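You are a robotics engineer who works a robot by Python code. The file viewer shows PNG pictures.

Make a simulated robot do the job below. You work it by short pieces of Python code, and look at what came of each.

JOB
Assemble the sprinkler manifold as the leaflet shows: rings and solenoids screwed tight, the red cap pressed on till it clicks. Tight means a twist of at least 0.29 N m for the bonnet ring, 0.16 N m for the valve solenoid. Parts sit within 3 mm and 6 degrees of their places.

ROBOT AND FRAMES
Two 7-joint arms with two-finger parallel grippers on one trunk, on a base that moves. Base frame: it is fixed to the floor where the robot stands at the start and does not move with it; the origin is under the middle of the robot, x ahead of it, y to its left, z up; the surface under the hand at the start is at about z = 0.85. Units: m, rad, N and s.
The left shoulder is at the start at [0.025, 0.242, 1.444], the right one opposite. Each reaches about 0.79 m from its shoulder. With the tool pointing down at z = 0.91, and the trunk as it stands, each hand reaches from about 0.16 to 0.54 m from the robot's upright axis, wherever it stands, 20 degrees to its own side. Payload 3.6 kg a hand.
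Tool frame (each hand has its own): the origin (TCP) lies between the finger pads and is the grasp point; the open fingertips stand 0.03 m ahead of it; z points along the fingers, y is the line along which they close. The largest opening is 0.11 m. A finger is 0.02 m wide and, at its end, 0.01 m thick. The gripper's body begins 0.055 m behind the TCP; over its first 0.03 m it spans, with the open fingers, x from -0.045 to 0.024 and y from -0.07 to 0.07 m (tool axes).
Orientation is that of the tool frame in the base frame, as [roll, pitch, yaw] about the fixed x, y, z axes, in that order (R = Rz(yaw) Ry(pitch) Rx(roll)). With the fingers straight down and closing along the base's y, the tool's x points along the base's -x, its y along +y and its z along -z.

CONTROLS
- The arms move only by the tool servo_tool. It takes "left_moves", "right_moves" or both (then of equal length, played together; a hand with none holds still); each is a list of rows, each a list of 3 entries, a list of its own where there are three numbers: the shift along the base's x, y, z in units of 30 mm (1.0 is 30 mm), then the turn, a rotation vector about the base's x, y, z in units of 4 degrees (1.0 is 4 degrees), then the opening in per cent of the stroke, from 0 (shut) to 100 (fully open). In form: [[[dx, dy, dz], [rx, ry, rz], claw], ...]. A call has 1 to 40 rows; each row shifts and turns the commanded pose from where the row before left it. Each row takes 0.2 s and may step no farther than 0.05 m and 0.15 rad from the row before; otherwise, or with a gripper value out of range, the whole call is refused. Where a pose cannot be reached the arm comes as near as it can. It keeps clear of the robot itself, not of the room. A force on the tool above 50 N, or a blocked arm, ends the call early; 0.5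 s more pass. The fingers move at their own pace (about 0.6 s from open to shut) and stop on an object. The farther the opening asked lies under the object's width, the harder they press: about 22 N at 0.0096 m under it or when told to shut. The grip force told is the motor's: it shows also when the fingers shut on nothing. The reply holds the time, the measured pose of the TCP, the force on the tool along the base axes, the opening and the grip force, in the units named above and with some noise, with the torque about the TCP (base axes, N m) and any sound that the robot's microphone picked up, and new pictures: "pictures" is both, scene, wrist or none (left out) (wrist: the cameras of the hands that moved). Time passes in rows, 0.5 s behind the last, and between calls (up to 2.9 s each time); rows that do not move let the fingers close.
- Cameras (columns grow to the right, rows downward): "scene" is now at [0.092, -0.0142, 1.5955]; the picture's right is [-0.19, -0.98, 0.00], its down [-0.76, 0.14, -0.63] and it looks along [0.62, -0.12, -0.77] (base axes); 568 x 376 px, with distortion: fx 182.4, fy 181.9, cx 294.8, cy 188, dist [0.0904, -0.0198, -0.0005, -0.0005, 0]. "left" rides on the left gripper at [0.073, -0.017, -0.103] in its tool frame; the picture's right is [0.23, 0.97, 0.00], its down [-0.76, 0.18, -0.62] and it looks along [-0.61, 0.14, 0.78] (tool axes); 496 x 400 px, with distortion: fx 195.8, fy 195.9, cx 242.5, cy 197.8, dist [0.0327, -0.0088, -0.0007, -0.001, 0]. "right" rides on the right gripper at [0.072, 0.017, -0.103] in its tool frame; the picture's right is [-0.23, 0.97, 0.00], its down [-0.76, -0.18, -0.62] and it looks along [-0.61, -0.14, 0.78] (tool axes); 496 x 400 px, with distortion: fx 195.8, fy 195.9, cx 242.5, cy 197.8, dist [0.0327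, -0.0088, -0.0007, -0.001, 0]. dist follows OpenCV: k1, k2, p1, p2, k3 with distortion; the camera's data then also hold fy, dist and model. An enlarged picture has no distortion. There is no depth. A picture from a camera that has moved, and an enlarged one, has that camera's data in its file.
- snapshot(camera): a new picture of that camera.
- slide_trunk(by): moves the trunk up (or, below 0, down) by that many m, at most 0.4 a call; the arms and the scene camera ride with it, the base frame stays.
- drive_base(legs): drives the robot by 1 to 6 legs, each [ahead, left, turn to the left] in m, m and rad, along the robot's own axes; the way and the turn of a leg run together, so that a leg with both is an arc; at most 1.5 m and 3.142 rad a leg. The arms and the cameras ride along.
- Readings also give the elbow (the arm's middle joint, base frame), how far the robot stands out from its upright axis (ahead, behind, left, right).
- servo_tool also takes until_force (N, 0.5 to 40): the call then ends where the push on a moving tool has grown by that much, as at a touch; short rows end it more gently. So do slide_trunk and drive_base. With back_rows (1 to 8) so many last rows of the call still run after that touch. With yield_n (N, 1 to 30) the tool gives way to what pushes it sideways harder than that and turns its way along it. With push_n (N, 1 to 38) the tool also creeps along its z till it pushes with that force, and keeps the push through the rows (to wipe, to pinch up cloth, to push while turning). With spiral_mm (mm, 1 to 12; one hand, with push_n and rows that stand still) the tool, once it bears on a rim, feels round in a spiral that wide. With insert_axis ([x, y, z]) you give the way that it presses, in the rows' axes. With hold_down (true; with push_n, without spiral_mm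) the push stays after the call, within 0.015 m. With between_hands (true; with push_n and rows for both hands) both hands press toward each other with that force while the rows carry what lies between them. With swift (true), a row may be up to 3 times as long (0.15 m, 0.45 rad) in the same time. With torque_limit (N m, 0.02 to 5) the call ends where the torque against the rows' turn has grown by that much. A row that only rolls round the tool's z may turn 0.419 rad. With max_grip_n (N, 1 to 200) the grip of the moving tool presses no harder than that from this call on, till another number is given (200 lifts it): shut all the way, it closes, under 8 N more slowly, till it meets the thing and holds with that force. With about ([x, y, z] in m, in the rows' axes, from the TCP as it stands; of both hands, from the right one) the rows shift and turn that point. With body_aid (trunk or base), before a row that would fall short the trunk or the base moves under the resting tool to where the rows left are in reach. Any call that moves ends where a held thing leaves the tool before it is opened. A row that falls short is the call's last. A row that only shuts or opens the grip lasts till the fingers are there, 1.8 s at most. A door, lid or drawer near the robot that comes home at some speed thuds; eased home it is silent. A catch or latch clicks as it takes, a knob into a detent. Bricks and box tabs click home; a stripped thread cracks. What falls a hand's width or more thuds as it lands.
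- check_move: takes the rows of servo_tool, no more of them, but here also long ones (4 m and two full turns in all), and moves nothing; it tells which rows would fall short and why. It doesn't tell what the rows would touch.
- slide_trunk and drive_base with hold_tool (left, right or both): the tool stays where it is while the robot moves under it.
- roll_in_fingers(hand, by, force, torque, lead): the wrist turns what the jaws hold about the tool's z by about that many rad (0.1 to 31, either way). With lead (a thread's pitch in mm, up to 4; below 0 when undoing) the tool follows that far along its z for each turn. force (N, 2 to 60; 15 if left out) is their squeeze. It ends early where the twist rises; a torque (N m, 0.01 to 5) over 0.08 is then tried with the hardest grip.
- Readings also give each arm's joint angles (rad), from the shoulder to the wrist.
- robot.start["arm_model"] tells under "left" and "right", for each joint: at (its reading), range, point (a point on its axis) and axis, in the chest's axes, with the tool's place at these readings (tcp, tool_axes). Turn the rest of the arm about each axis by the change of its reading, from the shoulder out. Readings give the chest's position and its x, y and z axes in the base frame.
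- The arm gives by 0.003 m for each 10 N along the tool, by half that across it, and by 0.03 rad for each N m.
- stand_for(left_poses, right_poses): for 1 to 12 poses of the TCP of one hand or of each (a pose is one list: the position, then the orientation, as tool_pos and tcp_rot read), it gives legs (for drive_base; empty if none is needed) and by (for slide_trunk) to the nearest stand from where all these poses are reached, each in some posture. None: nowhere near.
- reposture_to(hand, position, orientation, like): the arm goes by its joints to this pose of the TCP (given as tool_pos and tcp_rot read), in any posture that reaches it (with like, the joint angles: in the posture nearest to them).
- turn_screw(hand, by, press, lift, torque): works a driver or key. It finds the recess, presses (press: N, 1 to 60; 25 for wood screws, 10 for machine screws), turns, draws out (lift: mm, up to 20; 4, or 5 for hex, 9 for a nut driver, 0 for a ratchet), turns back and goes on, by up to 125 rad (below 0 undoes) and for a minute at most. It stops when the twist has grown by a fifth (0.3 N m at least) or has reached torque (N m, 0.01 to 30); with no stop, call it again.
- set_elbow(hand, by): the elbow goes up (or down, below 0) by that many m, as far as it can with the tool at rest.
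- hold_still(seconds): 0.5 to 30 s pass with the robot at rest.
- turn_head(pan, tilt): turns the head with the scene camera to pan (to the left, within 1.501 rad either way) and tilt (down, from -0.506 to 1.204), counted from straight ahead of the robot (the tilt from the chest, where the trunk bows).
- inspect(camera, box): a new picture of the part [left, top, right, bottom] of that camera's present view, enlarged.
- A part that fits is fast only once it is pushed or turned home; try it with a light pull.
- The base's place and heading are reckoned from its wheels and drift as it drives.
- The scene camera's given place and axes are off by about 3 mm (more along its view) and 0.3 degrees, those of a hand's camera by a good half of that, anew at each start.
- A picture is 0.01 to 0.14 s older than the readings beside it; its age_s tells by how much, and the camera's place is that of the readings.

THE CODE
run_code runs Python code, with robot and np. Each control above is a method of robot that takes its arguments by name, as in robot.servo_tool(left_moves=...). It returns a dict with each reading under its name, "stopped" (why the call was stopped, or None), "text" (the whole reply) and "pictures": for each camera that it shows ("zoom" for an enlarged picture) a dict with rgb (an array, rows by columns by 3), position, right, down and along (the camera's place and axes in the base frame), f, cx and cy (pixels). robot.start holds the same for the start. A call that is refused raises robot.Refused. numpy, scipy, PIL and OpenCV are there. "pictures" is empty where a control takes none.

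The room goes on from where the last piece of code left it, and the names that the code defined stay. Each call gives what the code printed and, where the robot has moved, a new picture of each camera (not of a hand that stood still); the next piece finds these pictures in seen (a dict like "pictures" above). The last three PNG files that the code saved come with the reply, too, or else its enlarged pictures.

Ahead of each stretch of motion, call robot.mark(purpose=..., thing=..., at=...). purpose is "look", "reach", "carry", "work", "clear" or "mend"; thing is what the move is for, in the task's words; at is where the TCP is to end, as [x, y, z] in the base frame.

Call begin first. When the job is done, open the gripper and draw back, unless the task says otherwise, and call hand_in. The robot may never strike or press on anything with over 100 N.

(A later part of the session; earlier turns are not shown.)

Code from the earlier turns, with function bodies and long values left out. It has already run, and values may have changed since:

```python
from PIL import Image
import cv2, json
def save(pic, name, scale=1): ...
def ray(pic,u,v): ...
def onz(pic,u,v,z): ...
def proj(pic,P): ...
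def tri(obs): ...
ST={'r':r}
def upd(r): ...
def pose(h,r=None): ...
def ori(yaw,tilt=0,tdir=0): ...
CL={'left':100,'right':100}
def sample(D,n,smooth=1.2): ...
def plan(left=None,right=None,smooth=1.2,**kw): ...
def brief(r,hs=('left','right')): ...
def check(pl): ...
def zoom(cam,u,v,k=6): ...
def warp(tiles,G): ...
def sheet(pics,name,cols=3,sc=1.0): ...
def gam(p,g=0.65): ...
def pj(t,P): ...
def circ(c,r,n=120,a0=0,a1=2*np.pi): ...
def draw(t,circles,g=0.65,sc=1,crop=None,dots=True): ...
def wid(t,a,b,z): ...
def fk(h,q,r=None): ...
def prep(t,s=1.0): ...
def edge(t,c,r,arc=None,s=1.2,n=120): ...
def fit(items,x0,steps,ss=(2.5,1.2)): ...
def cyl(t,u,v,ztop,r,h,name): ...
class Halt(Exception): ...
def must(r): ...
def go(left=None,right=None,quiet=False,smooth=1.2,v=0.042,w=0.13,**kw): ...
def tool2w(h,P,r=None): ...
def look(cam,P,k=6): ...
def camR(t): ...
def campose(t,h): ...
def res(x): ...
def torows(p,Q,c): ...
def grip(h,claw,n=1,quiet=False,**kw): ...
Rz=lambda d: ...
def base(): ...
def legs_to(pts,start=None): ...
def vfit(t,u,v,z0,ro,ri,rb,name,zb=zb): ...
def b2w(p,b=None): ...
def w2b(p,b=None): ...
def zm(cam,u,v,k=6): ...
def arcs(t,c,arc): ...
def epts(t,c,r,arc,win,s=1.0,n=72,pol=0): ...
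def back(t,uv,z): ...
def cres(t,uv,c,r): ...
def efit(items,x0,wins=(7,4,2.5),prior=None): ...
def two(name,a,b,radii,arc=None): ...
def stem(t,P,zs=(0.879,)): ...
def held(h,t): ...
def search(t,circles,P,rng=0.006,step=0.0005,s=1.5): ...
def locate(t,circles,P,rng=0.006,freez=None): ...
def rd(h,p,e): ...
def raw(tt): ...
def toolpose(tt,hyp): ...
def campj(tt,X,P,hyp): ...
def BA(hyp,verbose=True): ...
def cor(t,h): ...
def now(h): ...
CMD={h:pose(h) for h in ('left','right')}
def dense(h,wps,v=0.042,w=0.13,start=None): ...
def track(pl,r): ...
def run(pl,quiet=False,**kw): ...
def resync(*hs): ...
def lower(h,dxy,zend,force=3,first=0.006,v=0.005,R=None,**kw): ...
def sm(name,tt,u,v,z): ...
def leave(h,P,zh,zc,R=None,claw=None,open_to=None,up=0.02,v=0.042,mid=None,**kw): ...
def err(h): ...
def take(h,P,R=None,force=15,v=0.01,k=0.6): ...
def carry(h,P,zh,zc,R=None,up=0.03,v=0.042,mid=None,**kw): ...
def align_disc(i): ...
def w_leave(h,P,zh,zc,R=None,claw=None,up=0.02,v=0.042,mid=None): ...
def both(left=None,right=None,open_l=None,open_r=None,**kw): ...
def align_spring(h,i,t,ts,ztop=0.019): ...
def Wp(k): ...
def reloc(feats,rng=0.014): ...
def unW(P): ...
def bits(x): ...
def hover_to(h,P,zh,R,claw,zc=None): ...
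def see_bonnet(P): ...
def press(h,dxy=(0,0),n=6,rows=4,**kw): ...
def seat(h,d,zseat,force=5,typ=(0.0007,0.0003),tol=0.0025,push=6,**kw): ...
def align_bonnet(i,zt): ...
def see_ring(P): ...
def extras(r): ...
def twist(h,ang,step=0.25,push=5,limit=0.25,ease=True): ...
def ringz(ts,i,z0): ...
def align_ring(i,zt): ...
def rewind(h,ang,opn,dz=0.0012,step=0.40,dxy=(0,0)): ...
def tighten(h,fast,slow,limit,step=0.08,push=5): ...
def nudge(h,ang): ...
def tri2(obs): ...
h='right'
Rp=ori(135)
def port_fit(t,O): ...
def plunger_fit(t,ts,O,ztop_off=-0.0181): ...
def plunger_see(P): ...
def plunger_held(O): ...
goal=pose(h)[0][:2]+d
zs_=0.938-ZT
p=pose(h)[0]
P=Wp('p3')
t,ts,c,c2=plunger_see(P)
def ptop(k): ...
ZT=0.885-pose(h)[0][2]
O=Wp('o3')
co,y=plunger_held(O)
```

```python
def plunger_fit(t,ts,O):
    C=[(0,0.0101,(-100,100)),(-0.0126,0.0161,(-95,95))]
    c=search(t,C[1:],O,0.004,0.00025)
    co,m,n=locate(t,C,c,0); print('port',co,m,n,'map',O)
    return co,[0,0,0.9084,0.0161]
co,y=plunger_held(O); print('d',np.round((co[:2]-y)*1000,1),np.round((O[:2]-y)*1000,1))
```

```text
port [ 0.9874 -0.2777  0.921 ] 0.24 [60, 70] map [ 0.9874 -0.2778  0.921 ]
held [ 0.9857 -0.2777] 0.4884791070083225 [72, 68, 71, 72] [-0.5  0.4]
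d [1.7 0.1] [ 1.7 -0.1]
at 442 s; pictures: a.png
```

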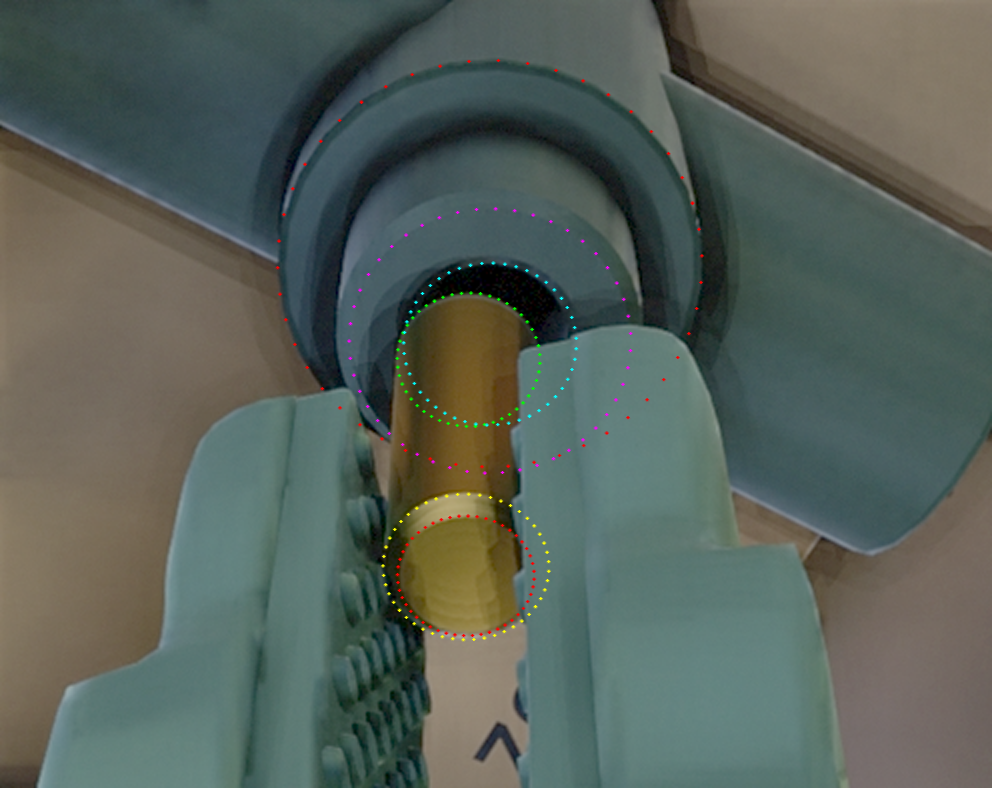

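```python
d=np.array([0.0017,0.0]); goal=pose(h)[0][:2]+d; zs_=0.9385-ZT
r=lower(h,d+0.5*err(h)[:2],zs_-0.003,force=7,first=0.001,v=0.004)
p=pose(h)[0]; print('left over',np.round((goal-p[:2])*1000,1),'high by',round((p[2]-zs_)*1000,1))
t=look('right',co+[0,0,0.003]); sheet([gam(t,0.55)],'a.png',cols=1,sc=1.2)
```

```text
touch [ 0.9888 -0.2801  0.96  ] moved [  2.6  -2.  -15.5] err [ 0.5 -2.1 -0. ] F [-0.3, -1.0, 2.1] M [-0.03, -0.05, -0.01] w 0.0092
left over [-0.9  2. ] high by 1.4
at 444 s; pictures: scene, right, a.png
```

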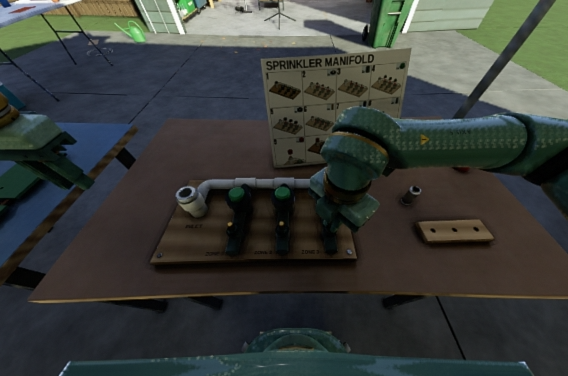

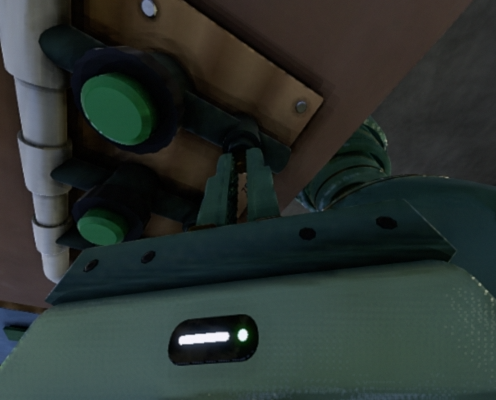

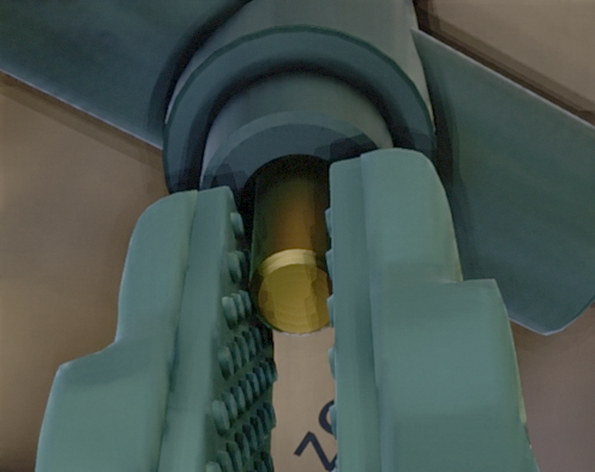

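```python
resync('right'); p,R0=CMD[h]; P=Wp('so3'); print(P)
robot.mark(purpose='reach',thing='valve solenoid',at=[P[0],P[1],0.892])
CL[h]=36
wps=[([p[0],p[1],p[2]+0.018],R0,36,0.015),([p[0]-0.012,p[1]+0.012,0.998],ori(150),45,0.03),([0.88,-0.195,1.0],ori(215),58,0.042),([P[0]+0.025,P[1]-0.008,0.98],ori(280),58,0.042),([P[0],P[1],0.953],ori(310),58,0.025),([P[0],P[1],0.94],ori(315),58,0.01)]
pl=plan(right=wps,w=0.14); pl['right_moves'].insert(0,[[0,0,0],[0,0,0],36]); print(len(pl['right_moves']))
tx=robot.check_move(**pl)['text']; print(tx); assert 'short' not in tx
must(run(pl))
t=look('right',P,k=5); ts=look('scene',P)
sheet([draw(t,[(P,0.0155),(P-[0,0,0.041],0.016)],0.5),draw(ts,[(P,0.0155),(P-[0,0,0.041],0.016)],0.5),ptop('o3')],'a.png',cols=3,sc=1.2)
```

```text
[ 0.755  -0.1427  0.889 ]
27
every row is in reach
right [ 0.7529 -0.1412  0.94  ] yaw -45.0 z [ 0.004  0.003 -1.   ] F [-0.1, 0.1, 0.9] M [-0.01, 0.01, -0.01] w 0.0635 gf 0.0 
   q [1.901, 0.611, -1.887, 1.393, -1.897, 1.644, -2.049] elb [0.9687, 0.0381, 1.1843]
t 450.0 base [1.346, -0.3356, -3.087] chest [1.2824, -0.3403, 1.1549] out [0.638, 0.294, 0.611, 0.473] ["right joints allow a turn about the tool's z of: [5.411, -0.873]", 'stops so far: 1']
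   err [-1.6  1.1  0. ]
o3 plunger top [ 0.9873 -0.2779  0.9371] 0.3747773256020809 [30, 72]
at 450 s; pictures: scene, right
```

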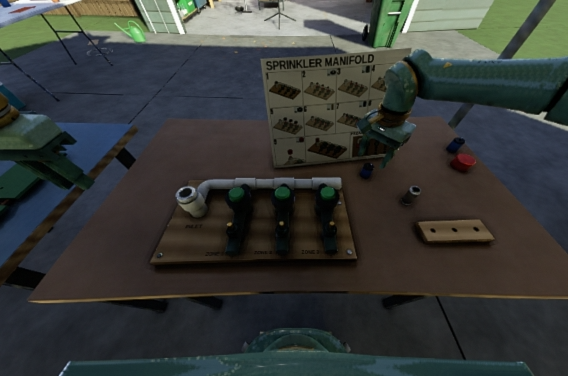

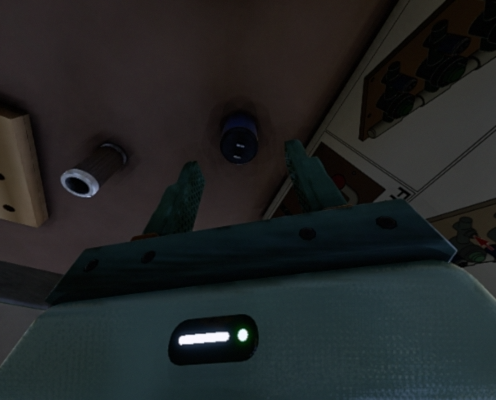

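```python
SO=[(0,0.0148,None),(-0.041,0.016,'near')]
c=search(t,SO,P,0.006); cs=search(ts,SO,P,0.006)
x,m,n=efit(lambda x:[(t,x[:3],x[3],'far'),(t,[x[0],x[1],0.8485],x[4],'near'),(ts,x[:3],x[3],'far'),(ts,[x[0],x[1],0.8485],x[4],'near')],[*c,0.015,0.016],wins=(6,4,2.5)); print(c,cs,x,m,n)
sheet([draw(t,[(x[:3],x[3]),([x[0],x[1],0.8485],x[4])],0.45,sc=1.5),draw(ts,[(x[:3],x[3]),([x[0],x[1],0.8485],x[4])],0.45,sc=3,crop=(x[:3],280)),ptop('o3')],'d.png',cols=3,sc=0.9)
```

```text
[ 0.7565 -0.1412  0.889 ] [ 0.758  -0.1422  0.889 ] [ 0.7568 -0.1418  0.8863  0.0163  0.0159] 0.8729589335590888 [72, 70, 72, 72]
o3 plunger top [ 0.9873 -0.2779  0.9371] 0.37175664315960255 [31, 72]
at 450 s; pictures: none, as the robot has not moved
```

```python
import os
print(os.getcwd(), [(f,os.path.getsize(f),os.path.getmtime(f)) for f in ('a.png','d.png')], Image.open('d.png').size)
```

```text
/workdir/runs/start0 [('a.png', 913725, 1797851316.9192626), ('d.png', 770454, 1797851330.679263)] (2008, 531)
at 450 s; pictures: none, as the robot has not moved
```

```python
im=Image.open('d.png'); im.resize((1800,476)).save('a.png')
```

```text
at 450 s; pictures: a.png
```

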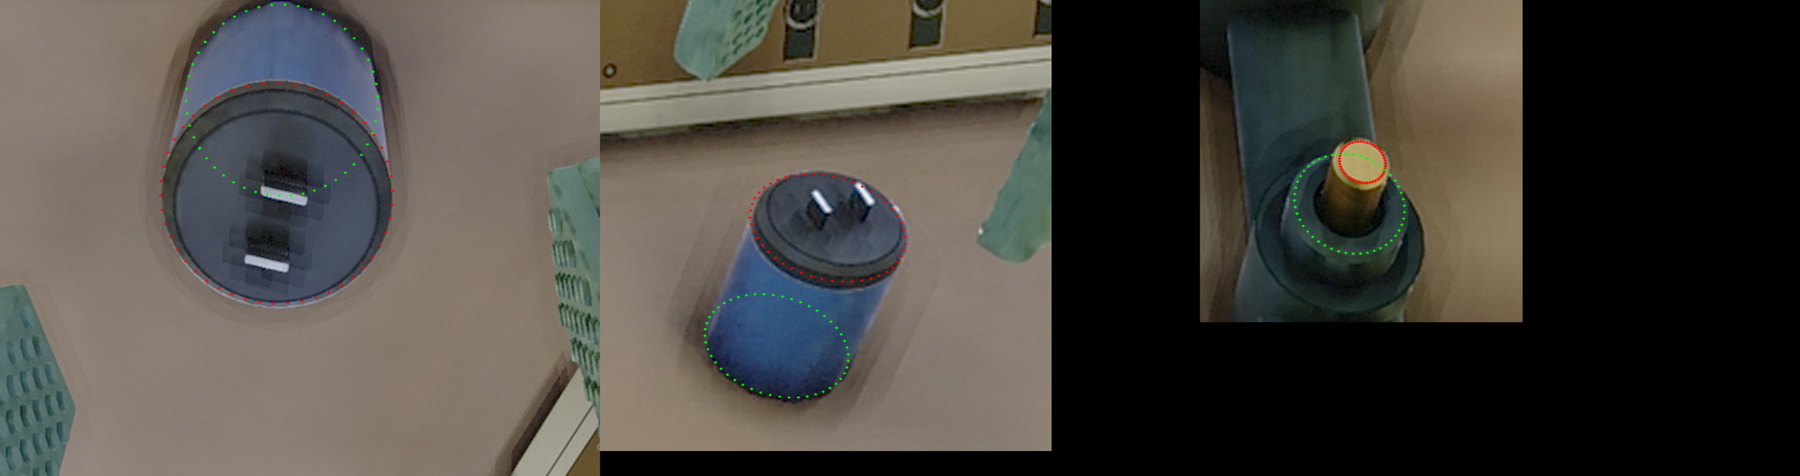

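```python
S=np.array([0.7568,-0.1418,0.888])
take(h,S,ori(315),force=200,k=0.4)
assert 0.027<ST['r']['right_grip_width']<0.035
p,R=pose(h); SB=0.8485-p[2]; SOFF=R.inv().apply([S[0]-p[0],S[1]-p[1],0]); print('bottom below TCP',SB,'off',SOFF*1000)
O=Wp('o1')+[0.0002,-0.0001,0]
robot.mark(purpose='carry',thing='valve solenoid',at=[O[0],O[1],0.956])
p0,R0=CMD[h]
go(right=[([p0[0],p0[1],p0[2]+0.03],R0,None,0.02),([p0[0]+0.03,p0[1]-0.02,0.995],R0,None,0.035),([0.87,-0.27,1.012],ori(345),None,0.042),([O[0]-0.012,O[1]+0.018,1.012],ori(25),None,0.042),([O[0],O[1],1.004],ori(28),None,0.018),([O[0],O[1],0.984],ori(28),None,0.008)])
t=look('right',O+[0,0,0.018],k=4); ts=look('scene',O+[0,0,0.02])
sheet([gam(t,0.5),gam(ts,0.5)],'a.png',cols=2,sc=1.6)
```

```text
right [ 0.7572 -0.1414  0.8882] yaw -45.0 z [-0.001  0.002 -1.   ] F [0.4, 0.4, 1.1] M [0.04, -0.02, -0.03] w 0.0317 gf 22.0 
   q [1.796, 0.609, -1.892, 1.386, -1.927, 1.538, -1.991] elb [0.9712, 0.0413, 1.1561]
t 452.3 base [1.346, -0.3356, -3.087] chest [1.2826, -0.3403, 1.1549] out [0.635, 0.294, 0.611, 0.472] ["right joints allow a turn about the tool's z of: [5.411, -1.047]", 'stops so far: 1']
   err [-0.2  0.6  0.1]
bottom below TCP -0.03969999999999996 off [ 0.0003  0.5657 -0.0003]
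right [ 1.0021 -0.4957  0.9818] yaw 28.0 z [ 0.001 -0.002 -1.   ] F [-1.1, -0.5, -1.1] M [0.0, 0.02, 0.0] w 0.0317 gf 22.0 
   q [2.004, -0.223, -1.723, 1.564, -1.806, 1.635, -2.325] elb [0.9657, -0.2119, 1.2242]
t 456.4 base [1.346, -0.3356, -3.087] chest [1.2825, -0.3406, 1.1549] out [0.454, 0.294, 0.612, 0.305] ["right joints allow a turn about the tool's z of: [5.76, -0.698]", 'stops so far: 1']
   err [ 0.4  1.5 -1.6]
at 456 s; pictures: scene, right, a.png
```

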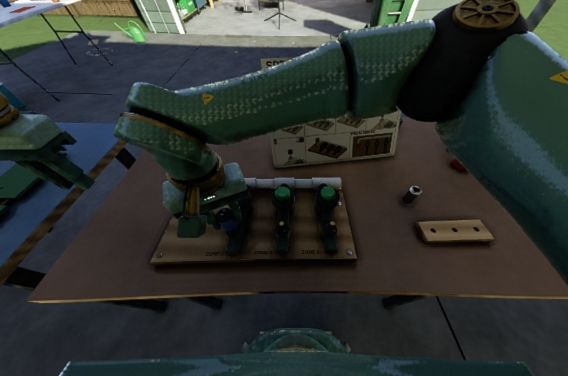

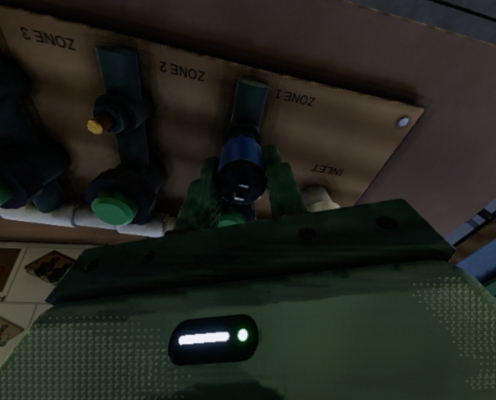

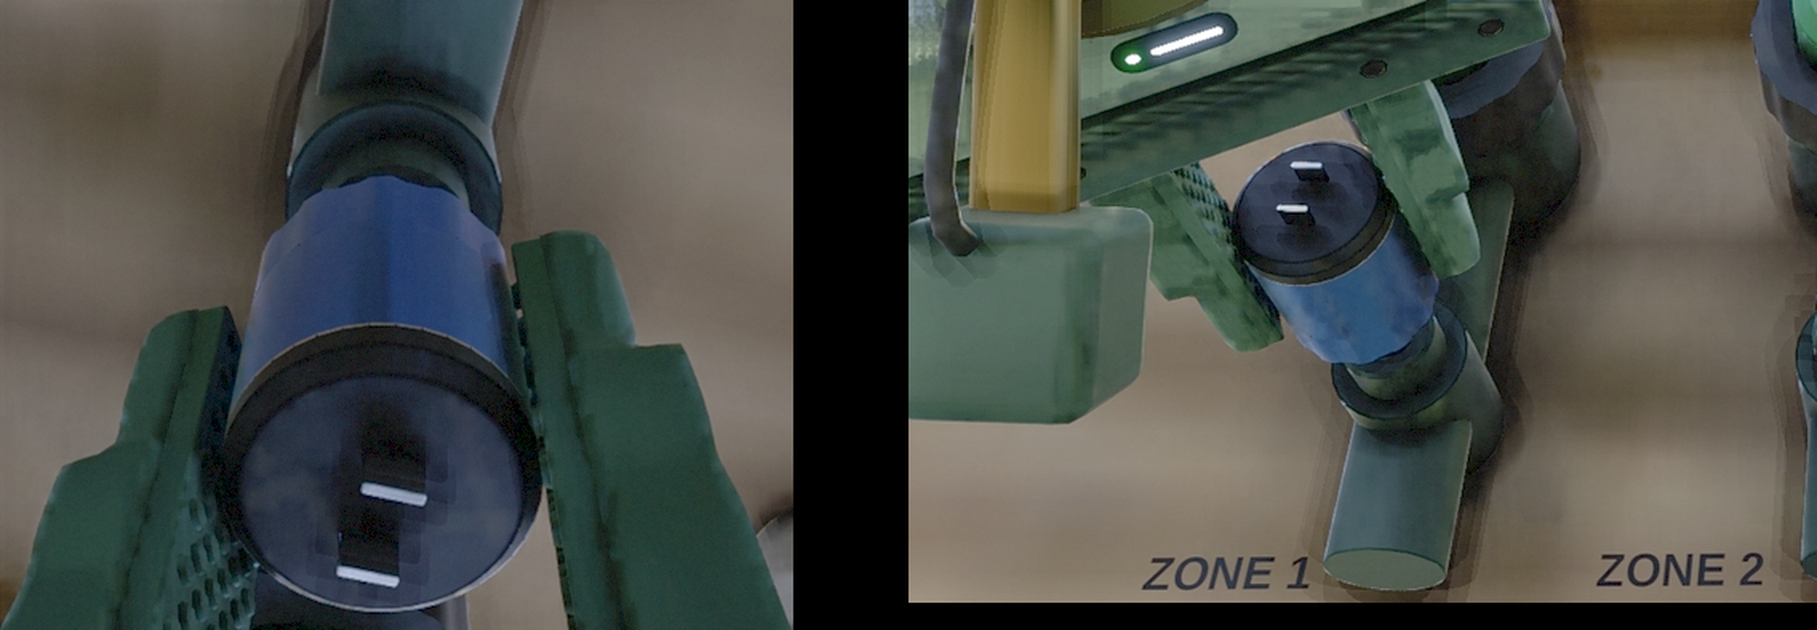

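```python
def sol_held(O,t=None,ts=None):
    p,R=pose('right'); t=t or look('right',O+[0,0,0.024],k=4); ts=ts or look('scene',O+[0,0,0.02])
    zt=p[2]+SB+0.0365; zb=p[2]+SB
    C=[(-0.0126,0.0161,(-80,80))]
    c=search(t,C,O,0.003,0.00025); co,m,n=locate(t,C,c,0); print('port hand',co,m,n,'map',O)
    cs,m,n=locate(ts,[(-0.0126,0.0161,(-100,100))],O,0.002); print('port scene',cs,m,n)
    y,m,n=efit(lambda x:[(t,[x[0],x[1],x[2]],0.016,(-60,60)),(t,[x[0],x[1],x[2]],0.016,(125,235))],[p[0],p[1],zt],wins=(8,5,3,2),prior=[1,1,0.0002]); print('held top hand',y,m,n,np.round((y-p)*1000,1))
    y2,m,n=efit(lambda x:[(t,[x[0],x[1],zb],0.0158,(-70,70))],[p[0],p[1]],wins=(8,5,3,2)); print('held bottom hand',y2,m,n,np.round((y2-p[:2])*1000,1))
    y3,m,n=efit(lambda x:[(ts,[x[0],x[1],zb],0.0158,(-70,70)),(ts,[x[0],x[1],zt],0.016,(-60,60))],[p[0],p[1]],wins=(6,4,3,2)); print('held scene',y3,m,n,np.round((y3-p[:2])*1000,1))
    sheet([draw(t,[(y,0.016),([y2[0],y2[1],zb],0.0158),(co-[0,0,0.0126],0.0161)],0.5,sc=1.8),draw(ts,[([*y3,zt],0.016),([*y3,zb],0.0158),(cs-[0,0,0.0126],0.0161)],0.5,sc=3,crop=(O+[0,0,0.02],360))],'a.png',cols=2)
    print('d hand top',np.round((co[:2]-y[:2])*1000,1),'hand bottom',np.round((co[:2]-y2)*1000,1),'scene',np.round((cs[:2]-y3)*1000,1),'map-tcp',np.round((O[:2]-p[:2])*1000,1))
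    return co,cs,y,y2,y3
out=sol_held(O)
```

```text
port hand [ 1.0014 -0.4968  0.921 ] 0.24 [65] map [ 1.0016 -0.4977  0.921 ]
port scene [ 1.0008 -0.4979  0.921 ] 0.24 [68]
held top hand [ 1.0023 -0.4953  0.9777] 0.2322349533393449 [72, 36] [ 0.2  0.4 -4.1]
held bottom hand [ 1.0032 -0.4952] 0.8080584460067778 [72] [1.1 0.5]
held scene [ 1.0024 -0.4962] 0.2761307735054336 [72, 71] [ 0.3 -0.5]
d hand top [-0.9 -1.5] hand bottom [-1.8 -1.6] scene [-1.6 -1.7] map-tcp [-0.5 -2. ]
at 456 s; pictures: a.png
```

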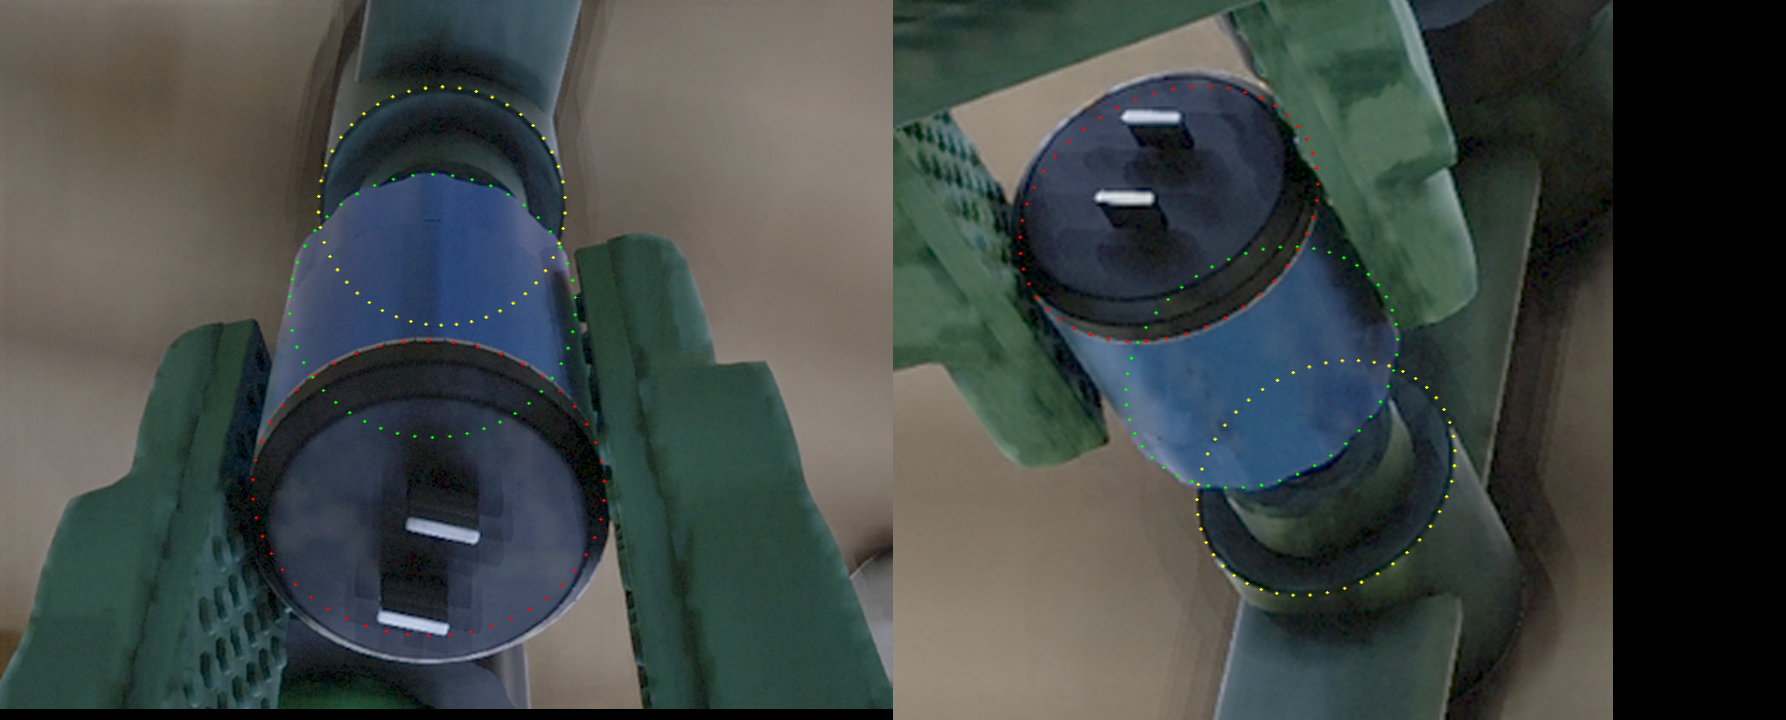

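```python
d=np.array([-0.001,-0.0017]); goal=pose(h)[0][:2]+d
r=lower(h,d+0.5*err(h)[:2],0.946,force=5,first=0.004,v=0.005)
p=pose(h)[0]; print('left over',np.round((goal-p[:2])*1000,1),'bottom z',p[2]+SB)
t=look('right',O+[0,0,0.012],k=4); ts=look('scene',O+[0,0,0.01])
sheet([gam(t,0.5),gam(ts,0.5)],'a.png',cols=2,sc=1.6)
```

```text
touch [ 0.9996 -0.4986  0.9556] moved [ -2.5  -2.9 -26.2] err [-1.3 -0.5 -0. ] F [-1.1, 1.6, -1.0] M [0.02, 0.05, 0.0] w 0.0317
left over [1.5 1.2] bottom z 0.9159
at 459 s; pictures: scene, right, a.png
```

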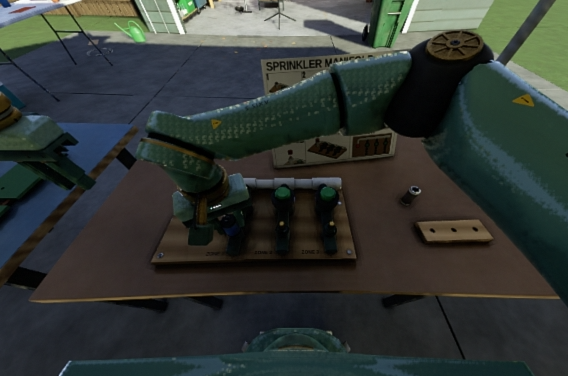

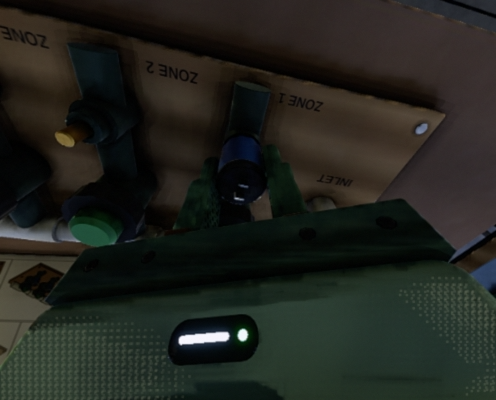

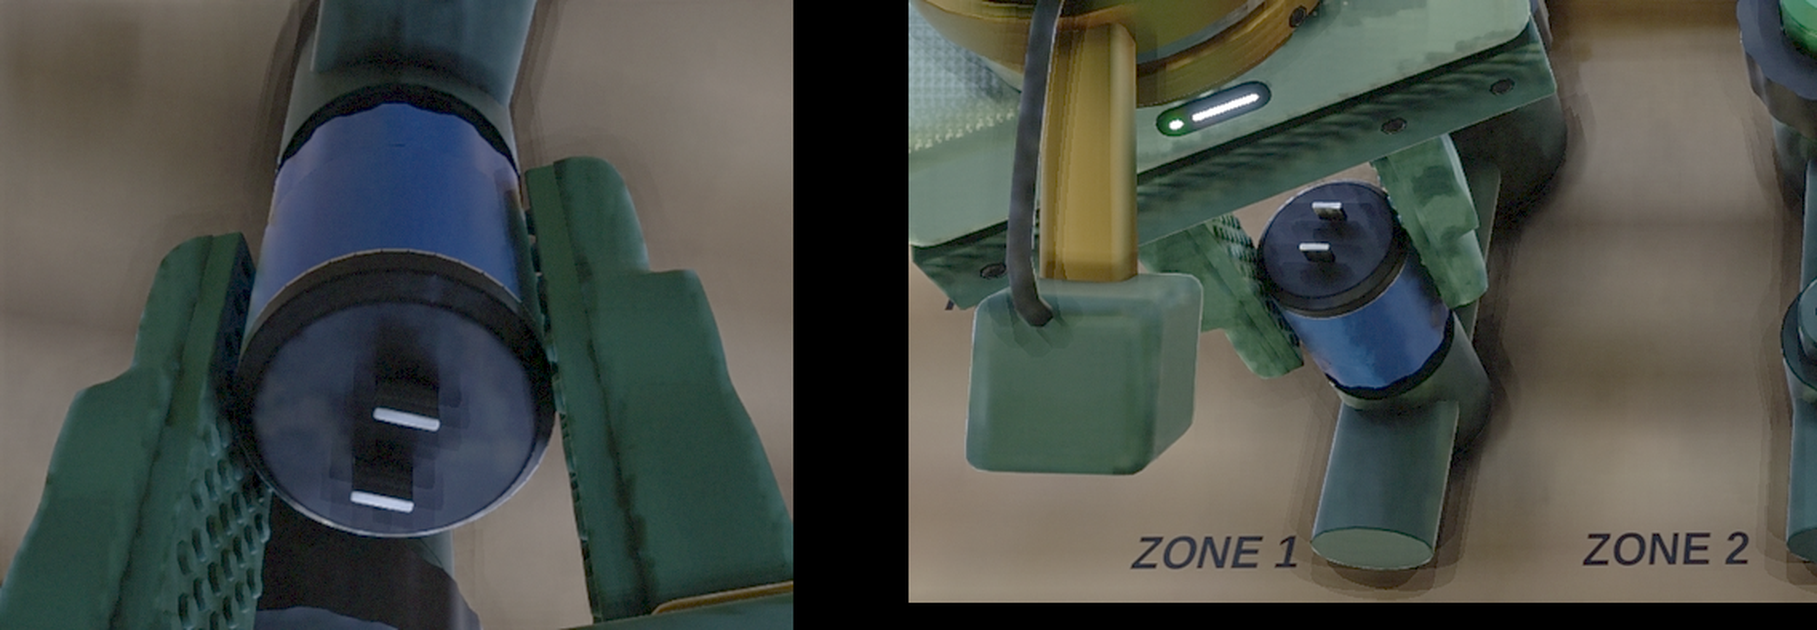

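```python
robot.mark(purpose='work',thing='valve solenoid',at=[O[0],O[1],0.949])
print(ST['r']['right_joint angles'])
r=twist(h,5.0,step=0.25,push=5,limit=0.12)
```

```text
[1.93, -0.236, -1.756, 1.55, -1.862, 1.611, -2.307]
turned 4.99 yaw 101.9 [ 1.0009 -0.4986  0.9537] dz -1.9 z [-0.    -0.001 -1.   ] F [2.6, -2.6, 2.5] M [0.01, 0.03, 0.03] w 0.0317 j7 2.407 t 463.3 ["right joints allow a turn about the tool's z of: [0.698, -5.585]"]
at 463 s; pictures: scene, right
```

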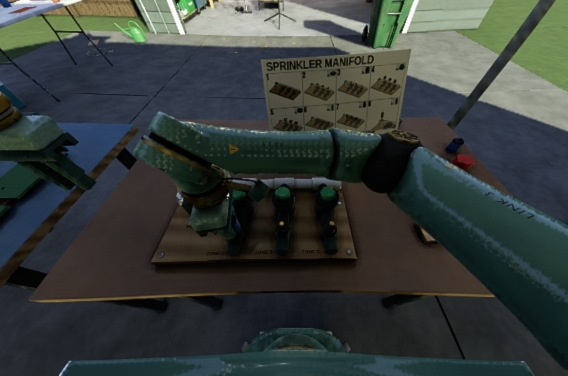

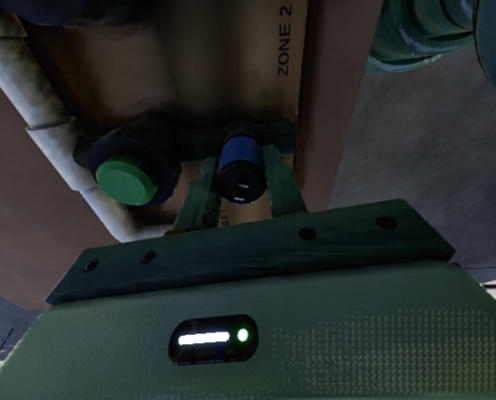

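```python
TOT=4.99
rewind(h,5.3,38,dz=0.002)
r=twist(h,5.3,step=0.25,push=5,limit=0.12)
```

```text
regrip [ 1.0006 -0.4982  0.952 ] F [-1.3, -1.8, 1.3] M [-0.01, -0.02, -0.02] w 0.0317 j7 -2.587 elb [0.9668, -0.2182, 1.2176] t 467.7
turned 5.29 yaw 102.2 [ 1.0006 -0.4981  0.952 ] dz 0.0 z [ 0.001 -0.003 -1.   ] F [2.7, -1.5, 5.5] M [0.04, 0.0, 0.03] w 0.0317 j7 2.508 t 472.7 ["right joints allow a turn about the tool's z of: [0.698, -5.585]"]
at 473 s; pictures: scene
```

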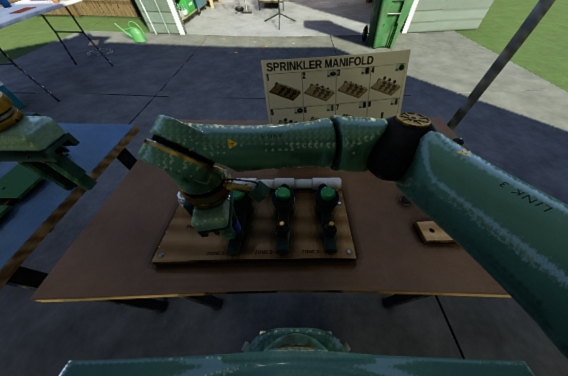

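```python
TOT+=5.29
def sol_z(O,z0,save=True):
    p,R=pose('right'); t=look('right',O+[0,0,0.012],k=4); ts=look('scene',O+[0,0,0.01])
    y,m,n=efit(lambda x:[(t,[p[0],p[1],x[0]],0.016,(-60,60))],[z0+0.0356],wins=(10,6,3,2)); print('blue top z',y,'rel TCP',round((y[0]-p[2])*1000,1),'-> bottom',y[0]-0.0356,m)
    if save: sheet([draw(t,[([p[0],p[1],y[0]],0.016),([p[0],p[1],y[0]-0.0356],0.0158),([p[0],p[1],0.9084],0.0161)],0.5,sc=1.8),cv2.resize(gam(ts,0.5),None,fx=1.8,fy=1.8)],'a.png',cols=2,sc=0.9)
    return y[0]-0.0356
sol_z(O,0.913)
```

```text
blue top z [0.9482] rel TCP -3.8 -> bottom 0.9125548008745611 0.7586370778490277
at 473 s; pictures: a.png
```

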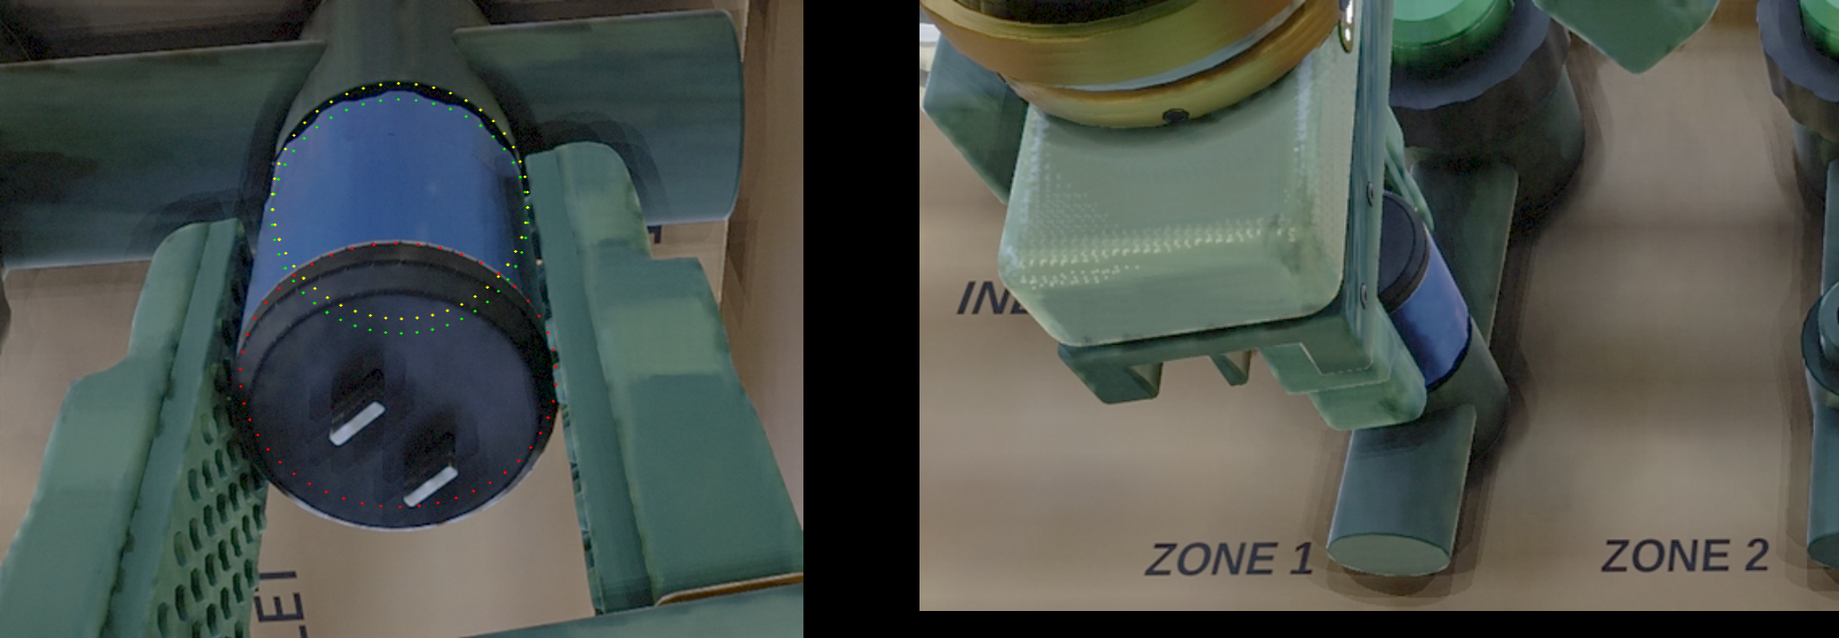

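```python
def rewind(h,ang,opn,dz=0.0012,step=0.40,dxy=(0,0),**kw):
    n=int(np.ceil(ang/step)); w=np.r_[0.5,np.ones(n-1),0.5]; w=w/w.sum()*ang
    rows=[[[dxy[0]/0.03,dxy[1]/0.03,dz/0.03],[0,0,0],opn]]+[[[0,0,0],[0,0,float(np.degrees(x))/4],opn] for x in w]+[[[0,0,0],[0,0,0],opn],[[0,0,0],[0,0,0],0]]
    tx=robot.check_move(**{h+'_moves':rows})['text']
    if 'short' in tx: raise Halt(tx)
    r=must(robot.servo_tool(**{h+'_moves':rows},**kw)); CL[h]=0; CMD[h]=pose(h)
    print(' regrip',pose(h)[0],'F',r[h+'_force'],'M',r[h+'_moment'],'w',r[h+'_grip_width'],'gf',r[h+'_gripper_force'],'j7',r[h+'_joint angles'][6],'elb',r[h+'_elbow'],'t',r['clock'])
    return r
def term_angle(t,c,zt):
    "azimuth of the line through the two bright terminal tips"
    g=np.asarray(t['rgb']).astype(float).mean(2); uv=pj(t,circ([c[0],c[1],zt],0.0125,40)).astype(np.int32)
    M=np.zeros(g.shape,np.uint8); cv2.fillPoly(M,[uv],1); v=g[M>0]; th=0.5*(np.percentile(v,99.5)+np.median(v))
    ys,xs=np.nonzero((g>th)&(M>0)); P=np.array([onz(t,u,w,zt) for u,w in zip(xs[::3],ys[::3])])[:,:2]
    e,vv=np.linalg.eigh(np.cov(P.T)); return round(np.degrees(np.arctan2(vv[1,1],vv[0,1]))%180,1),P.mean(0)
def sol_ang(O):
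    p=pose('right')[0]; t=look('right',[p[0],p[1],p[2]],k=5); return term_angle(t,p,p[2]+0.006)
print('terminals',sol_ang(O),'yaw',102.2)
rewind(h,5.3,38,dz=0.003,max_grip_n=10)
print('terminals',sol_ang(O))
r=twist(h,5.3,step=0.2,push=4,limit=0.08)
print('terminals',sol_ang(O)); sol_z(O,0.911)
```

```text
terminals (np.float64(126.1), array([ 1.0014, -0.5043])) yaw 102.2
 regrip [ 1.0004 -0.4987  0.9516] F [-0.6, 0.9, 0.3] M [0.0, 0.02, -0.02] w 0.0318 gf 8.4 j7 -2.585 elb [0.9733, -0.2235, 1.2255] t 477.5
terminals (np.float64(118.1), array([ 0.9983, -0.5007]))
turned 5.3 yaw 101.9 [ 1.0025 -0.4978  0.9499] dz -1.7 z [ 0.002 -0.001 -1.   ] F [3.0, 2.4, 3.1] M [-0.04, 0.04, 0.03] w 0.0314 j7 2.606 t 484.0 ["right joints allow a turn about the tool's z of: [0.698, -5.585]"]
terminals (np.float64(167.6), array([ 1.0032, -0.503 ]))
blue top z [0.9468] rel TCP -3.1 -> bottom 0.9112073013791189 0.5052804988924519
at 484 s; pictures: scene, a.png
```

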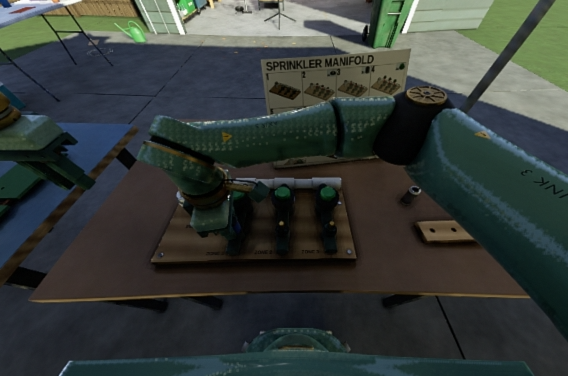

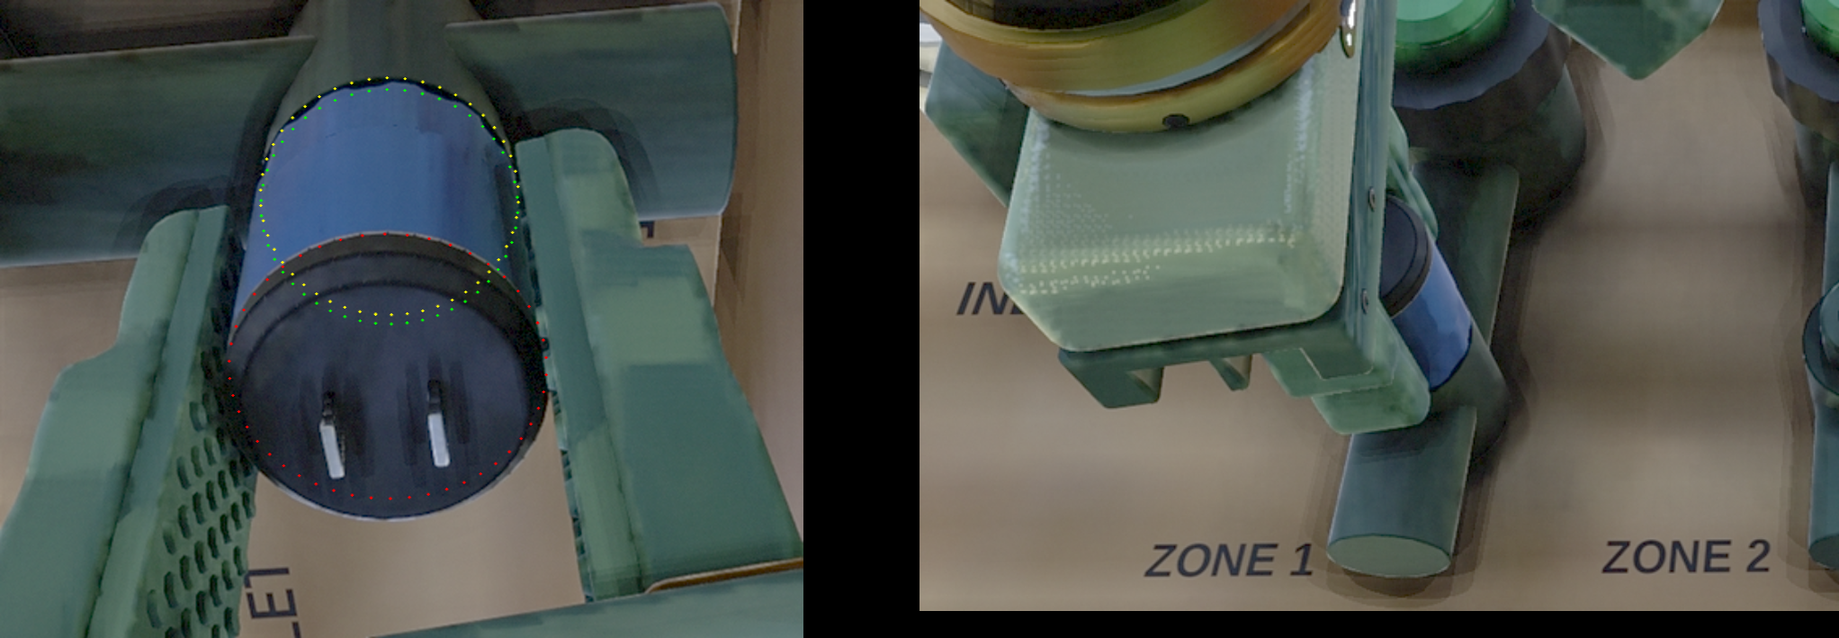

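```python
TOT+=5.3
rewind(h,4.8,38,dz=0.0025,max_grip_n=14)
r=tighten(h,2.2,2.5,0.12,step=0.08,push=4)
print(r['stopped']); sol_z(O,0.910)
```

```text
regrip [ 1.0009 -0.4977  0.951 ] F [1.0, 4.2, 0.8] M [0.01, 0.03, 0.0] w 0.0313 gf 13.4 j7 -2.077 elb [0.9713, -0.2247, 1.2288] t 488.0
turned 2.9 yaw -149.1 [ 1.0008 -0.497   0.9493] F [0.8, 0.7, 0.7] M [-0.04, -0.06, -0.14] w 0.0313 j7 0.798 t 492.4 ["right joints allow a turn about the tool's z of: [2.269, -3.84]", 'stopped in row 19 (right hand): the torque grew by the amount asked; the commanded pose is now the measured one']
stopped in row 19 (right hand): the torque grew by the amount asked; the commanded pose is now the measured one
blue top z [0.9469] rel TCP -2.4 -> bottom 0.9112902481588959 0.2470697979363255
at 492 s; pictures: scene, right, a.png
```

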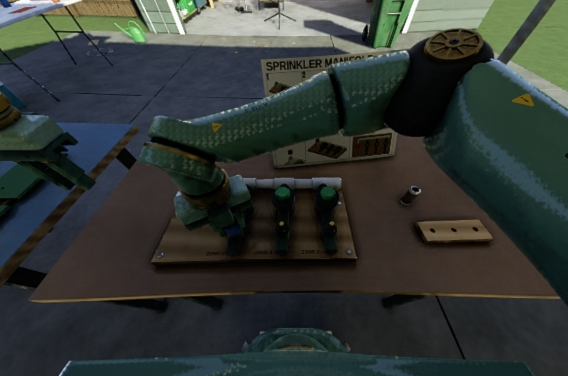

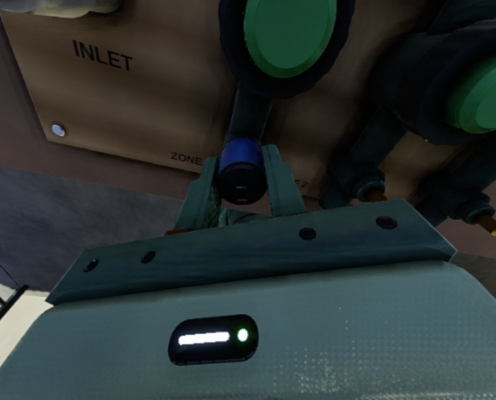

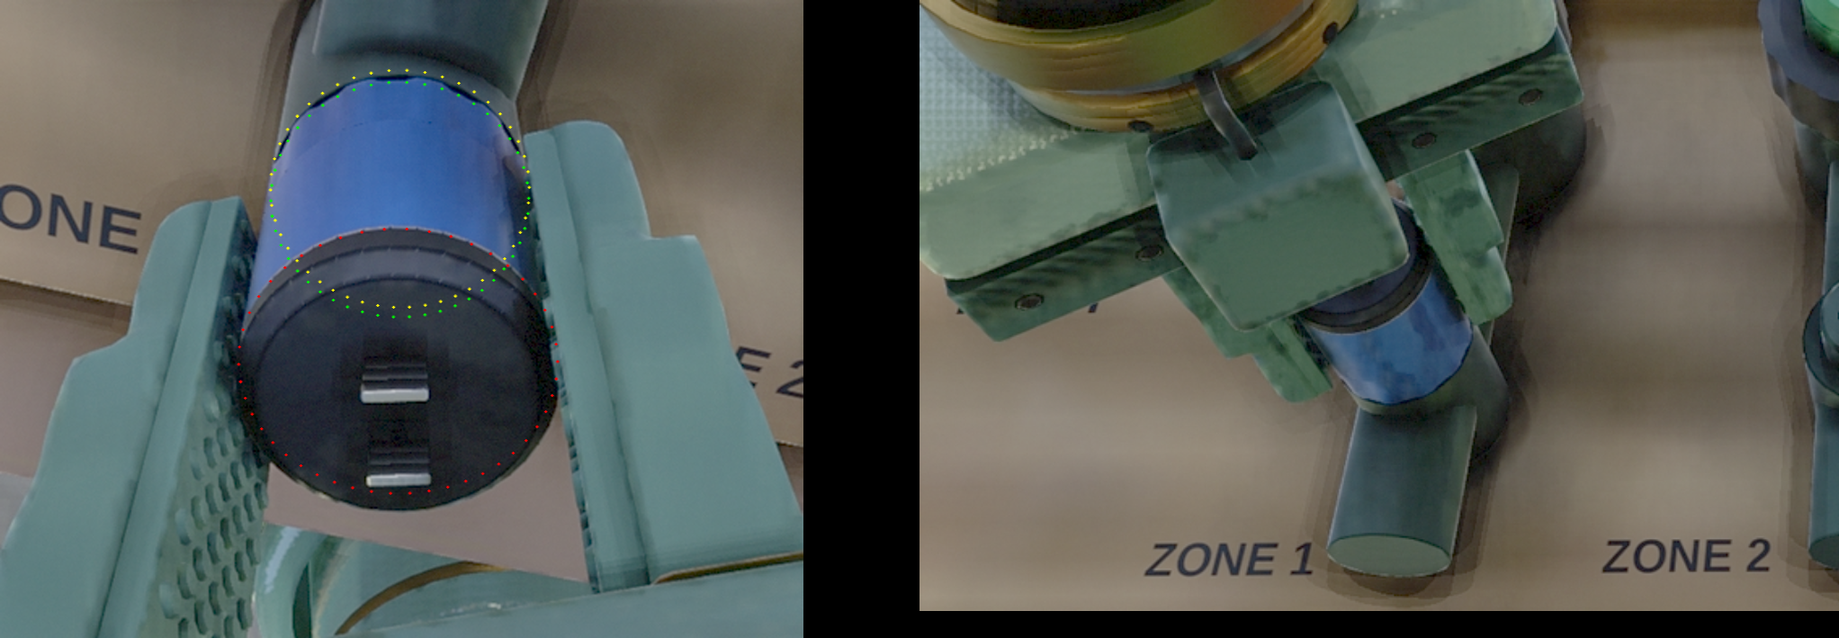

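```python
r=nudge(h,0.04)
for i in range(4):
    m=r['right_moment'][2]
    if m>=0.21: break
    r=nudge(h,0.03 if m>0.05 else 0.04)
```

```text
moved 0.028 F [1.0, 2.8, 0.0] M [-0.05, 0.0, 0.17] w 0.0313 ["right joints allow a turn about the tool's z of: [2.269, -3.84]"]
moved 0.04 F [-0.9, 4.3, -0.6] M [-0.04, -0.06, 0.19] w 0.0313 ["right joints allow a turn about the tool's z of: [2.618, -3.84]"]
moved 0.026 F [1.4, 4.8, 0.0] M [-0.04, 0.03, 0.2] w 0.0313 ["right joints allow a turn about the tool's z of: [2.618, -3.84]"]
moved 0.028 F [1.2, 2.5, 1.7] M [-0.02, -0.03, 0.25] w 0.0313 ["right joints allow a turn about the tool's z of: [2.443, -3.84]"]
at 495 s; pictures: scene, right
```

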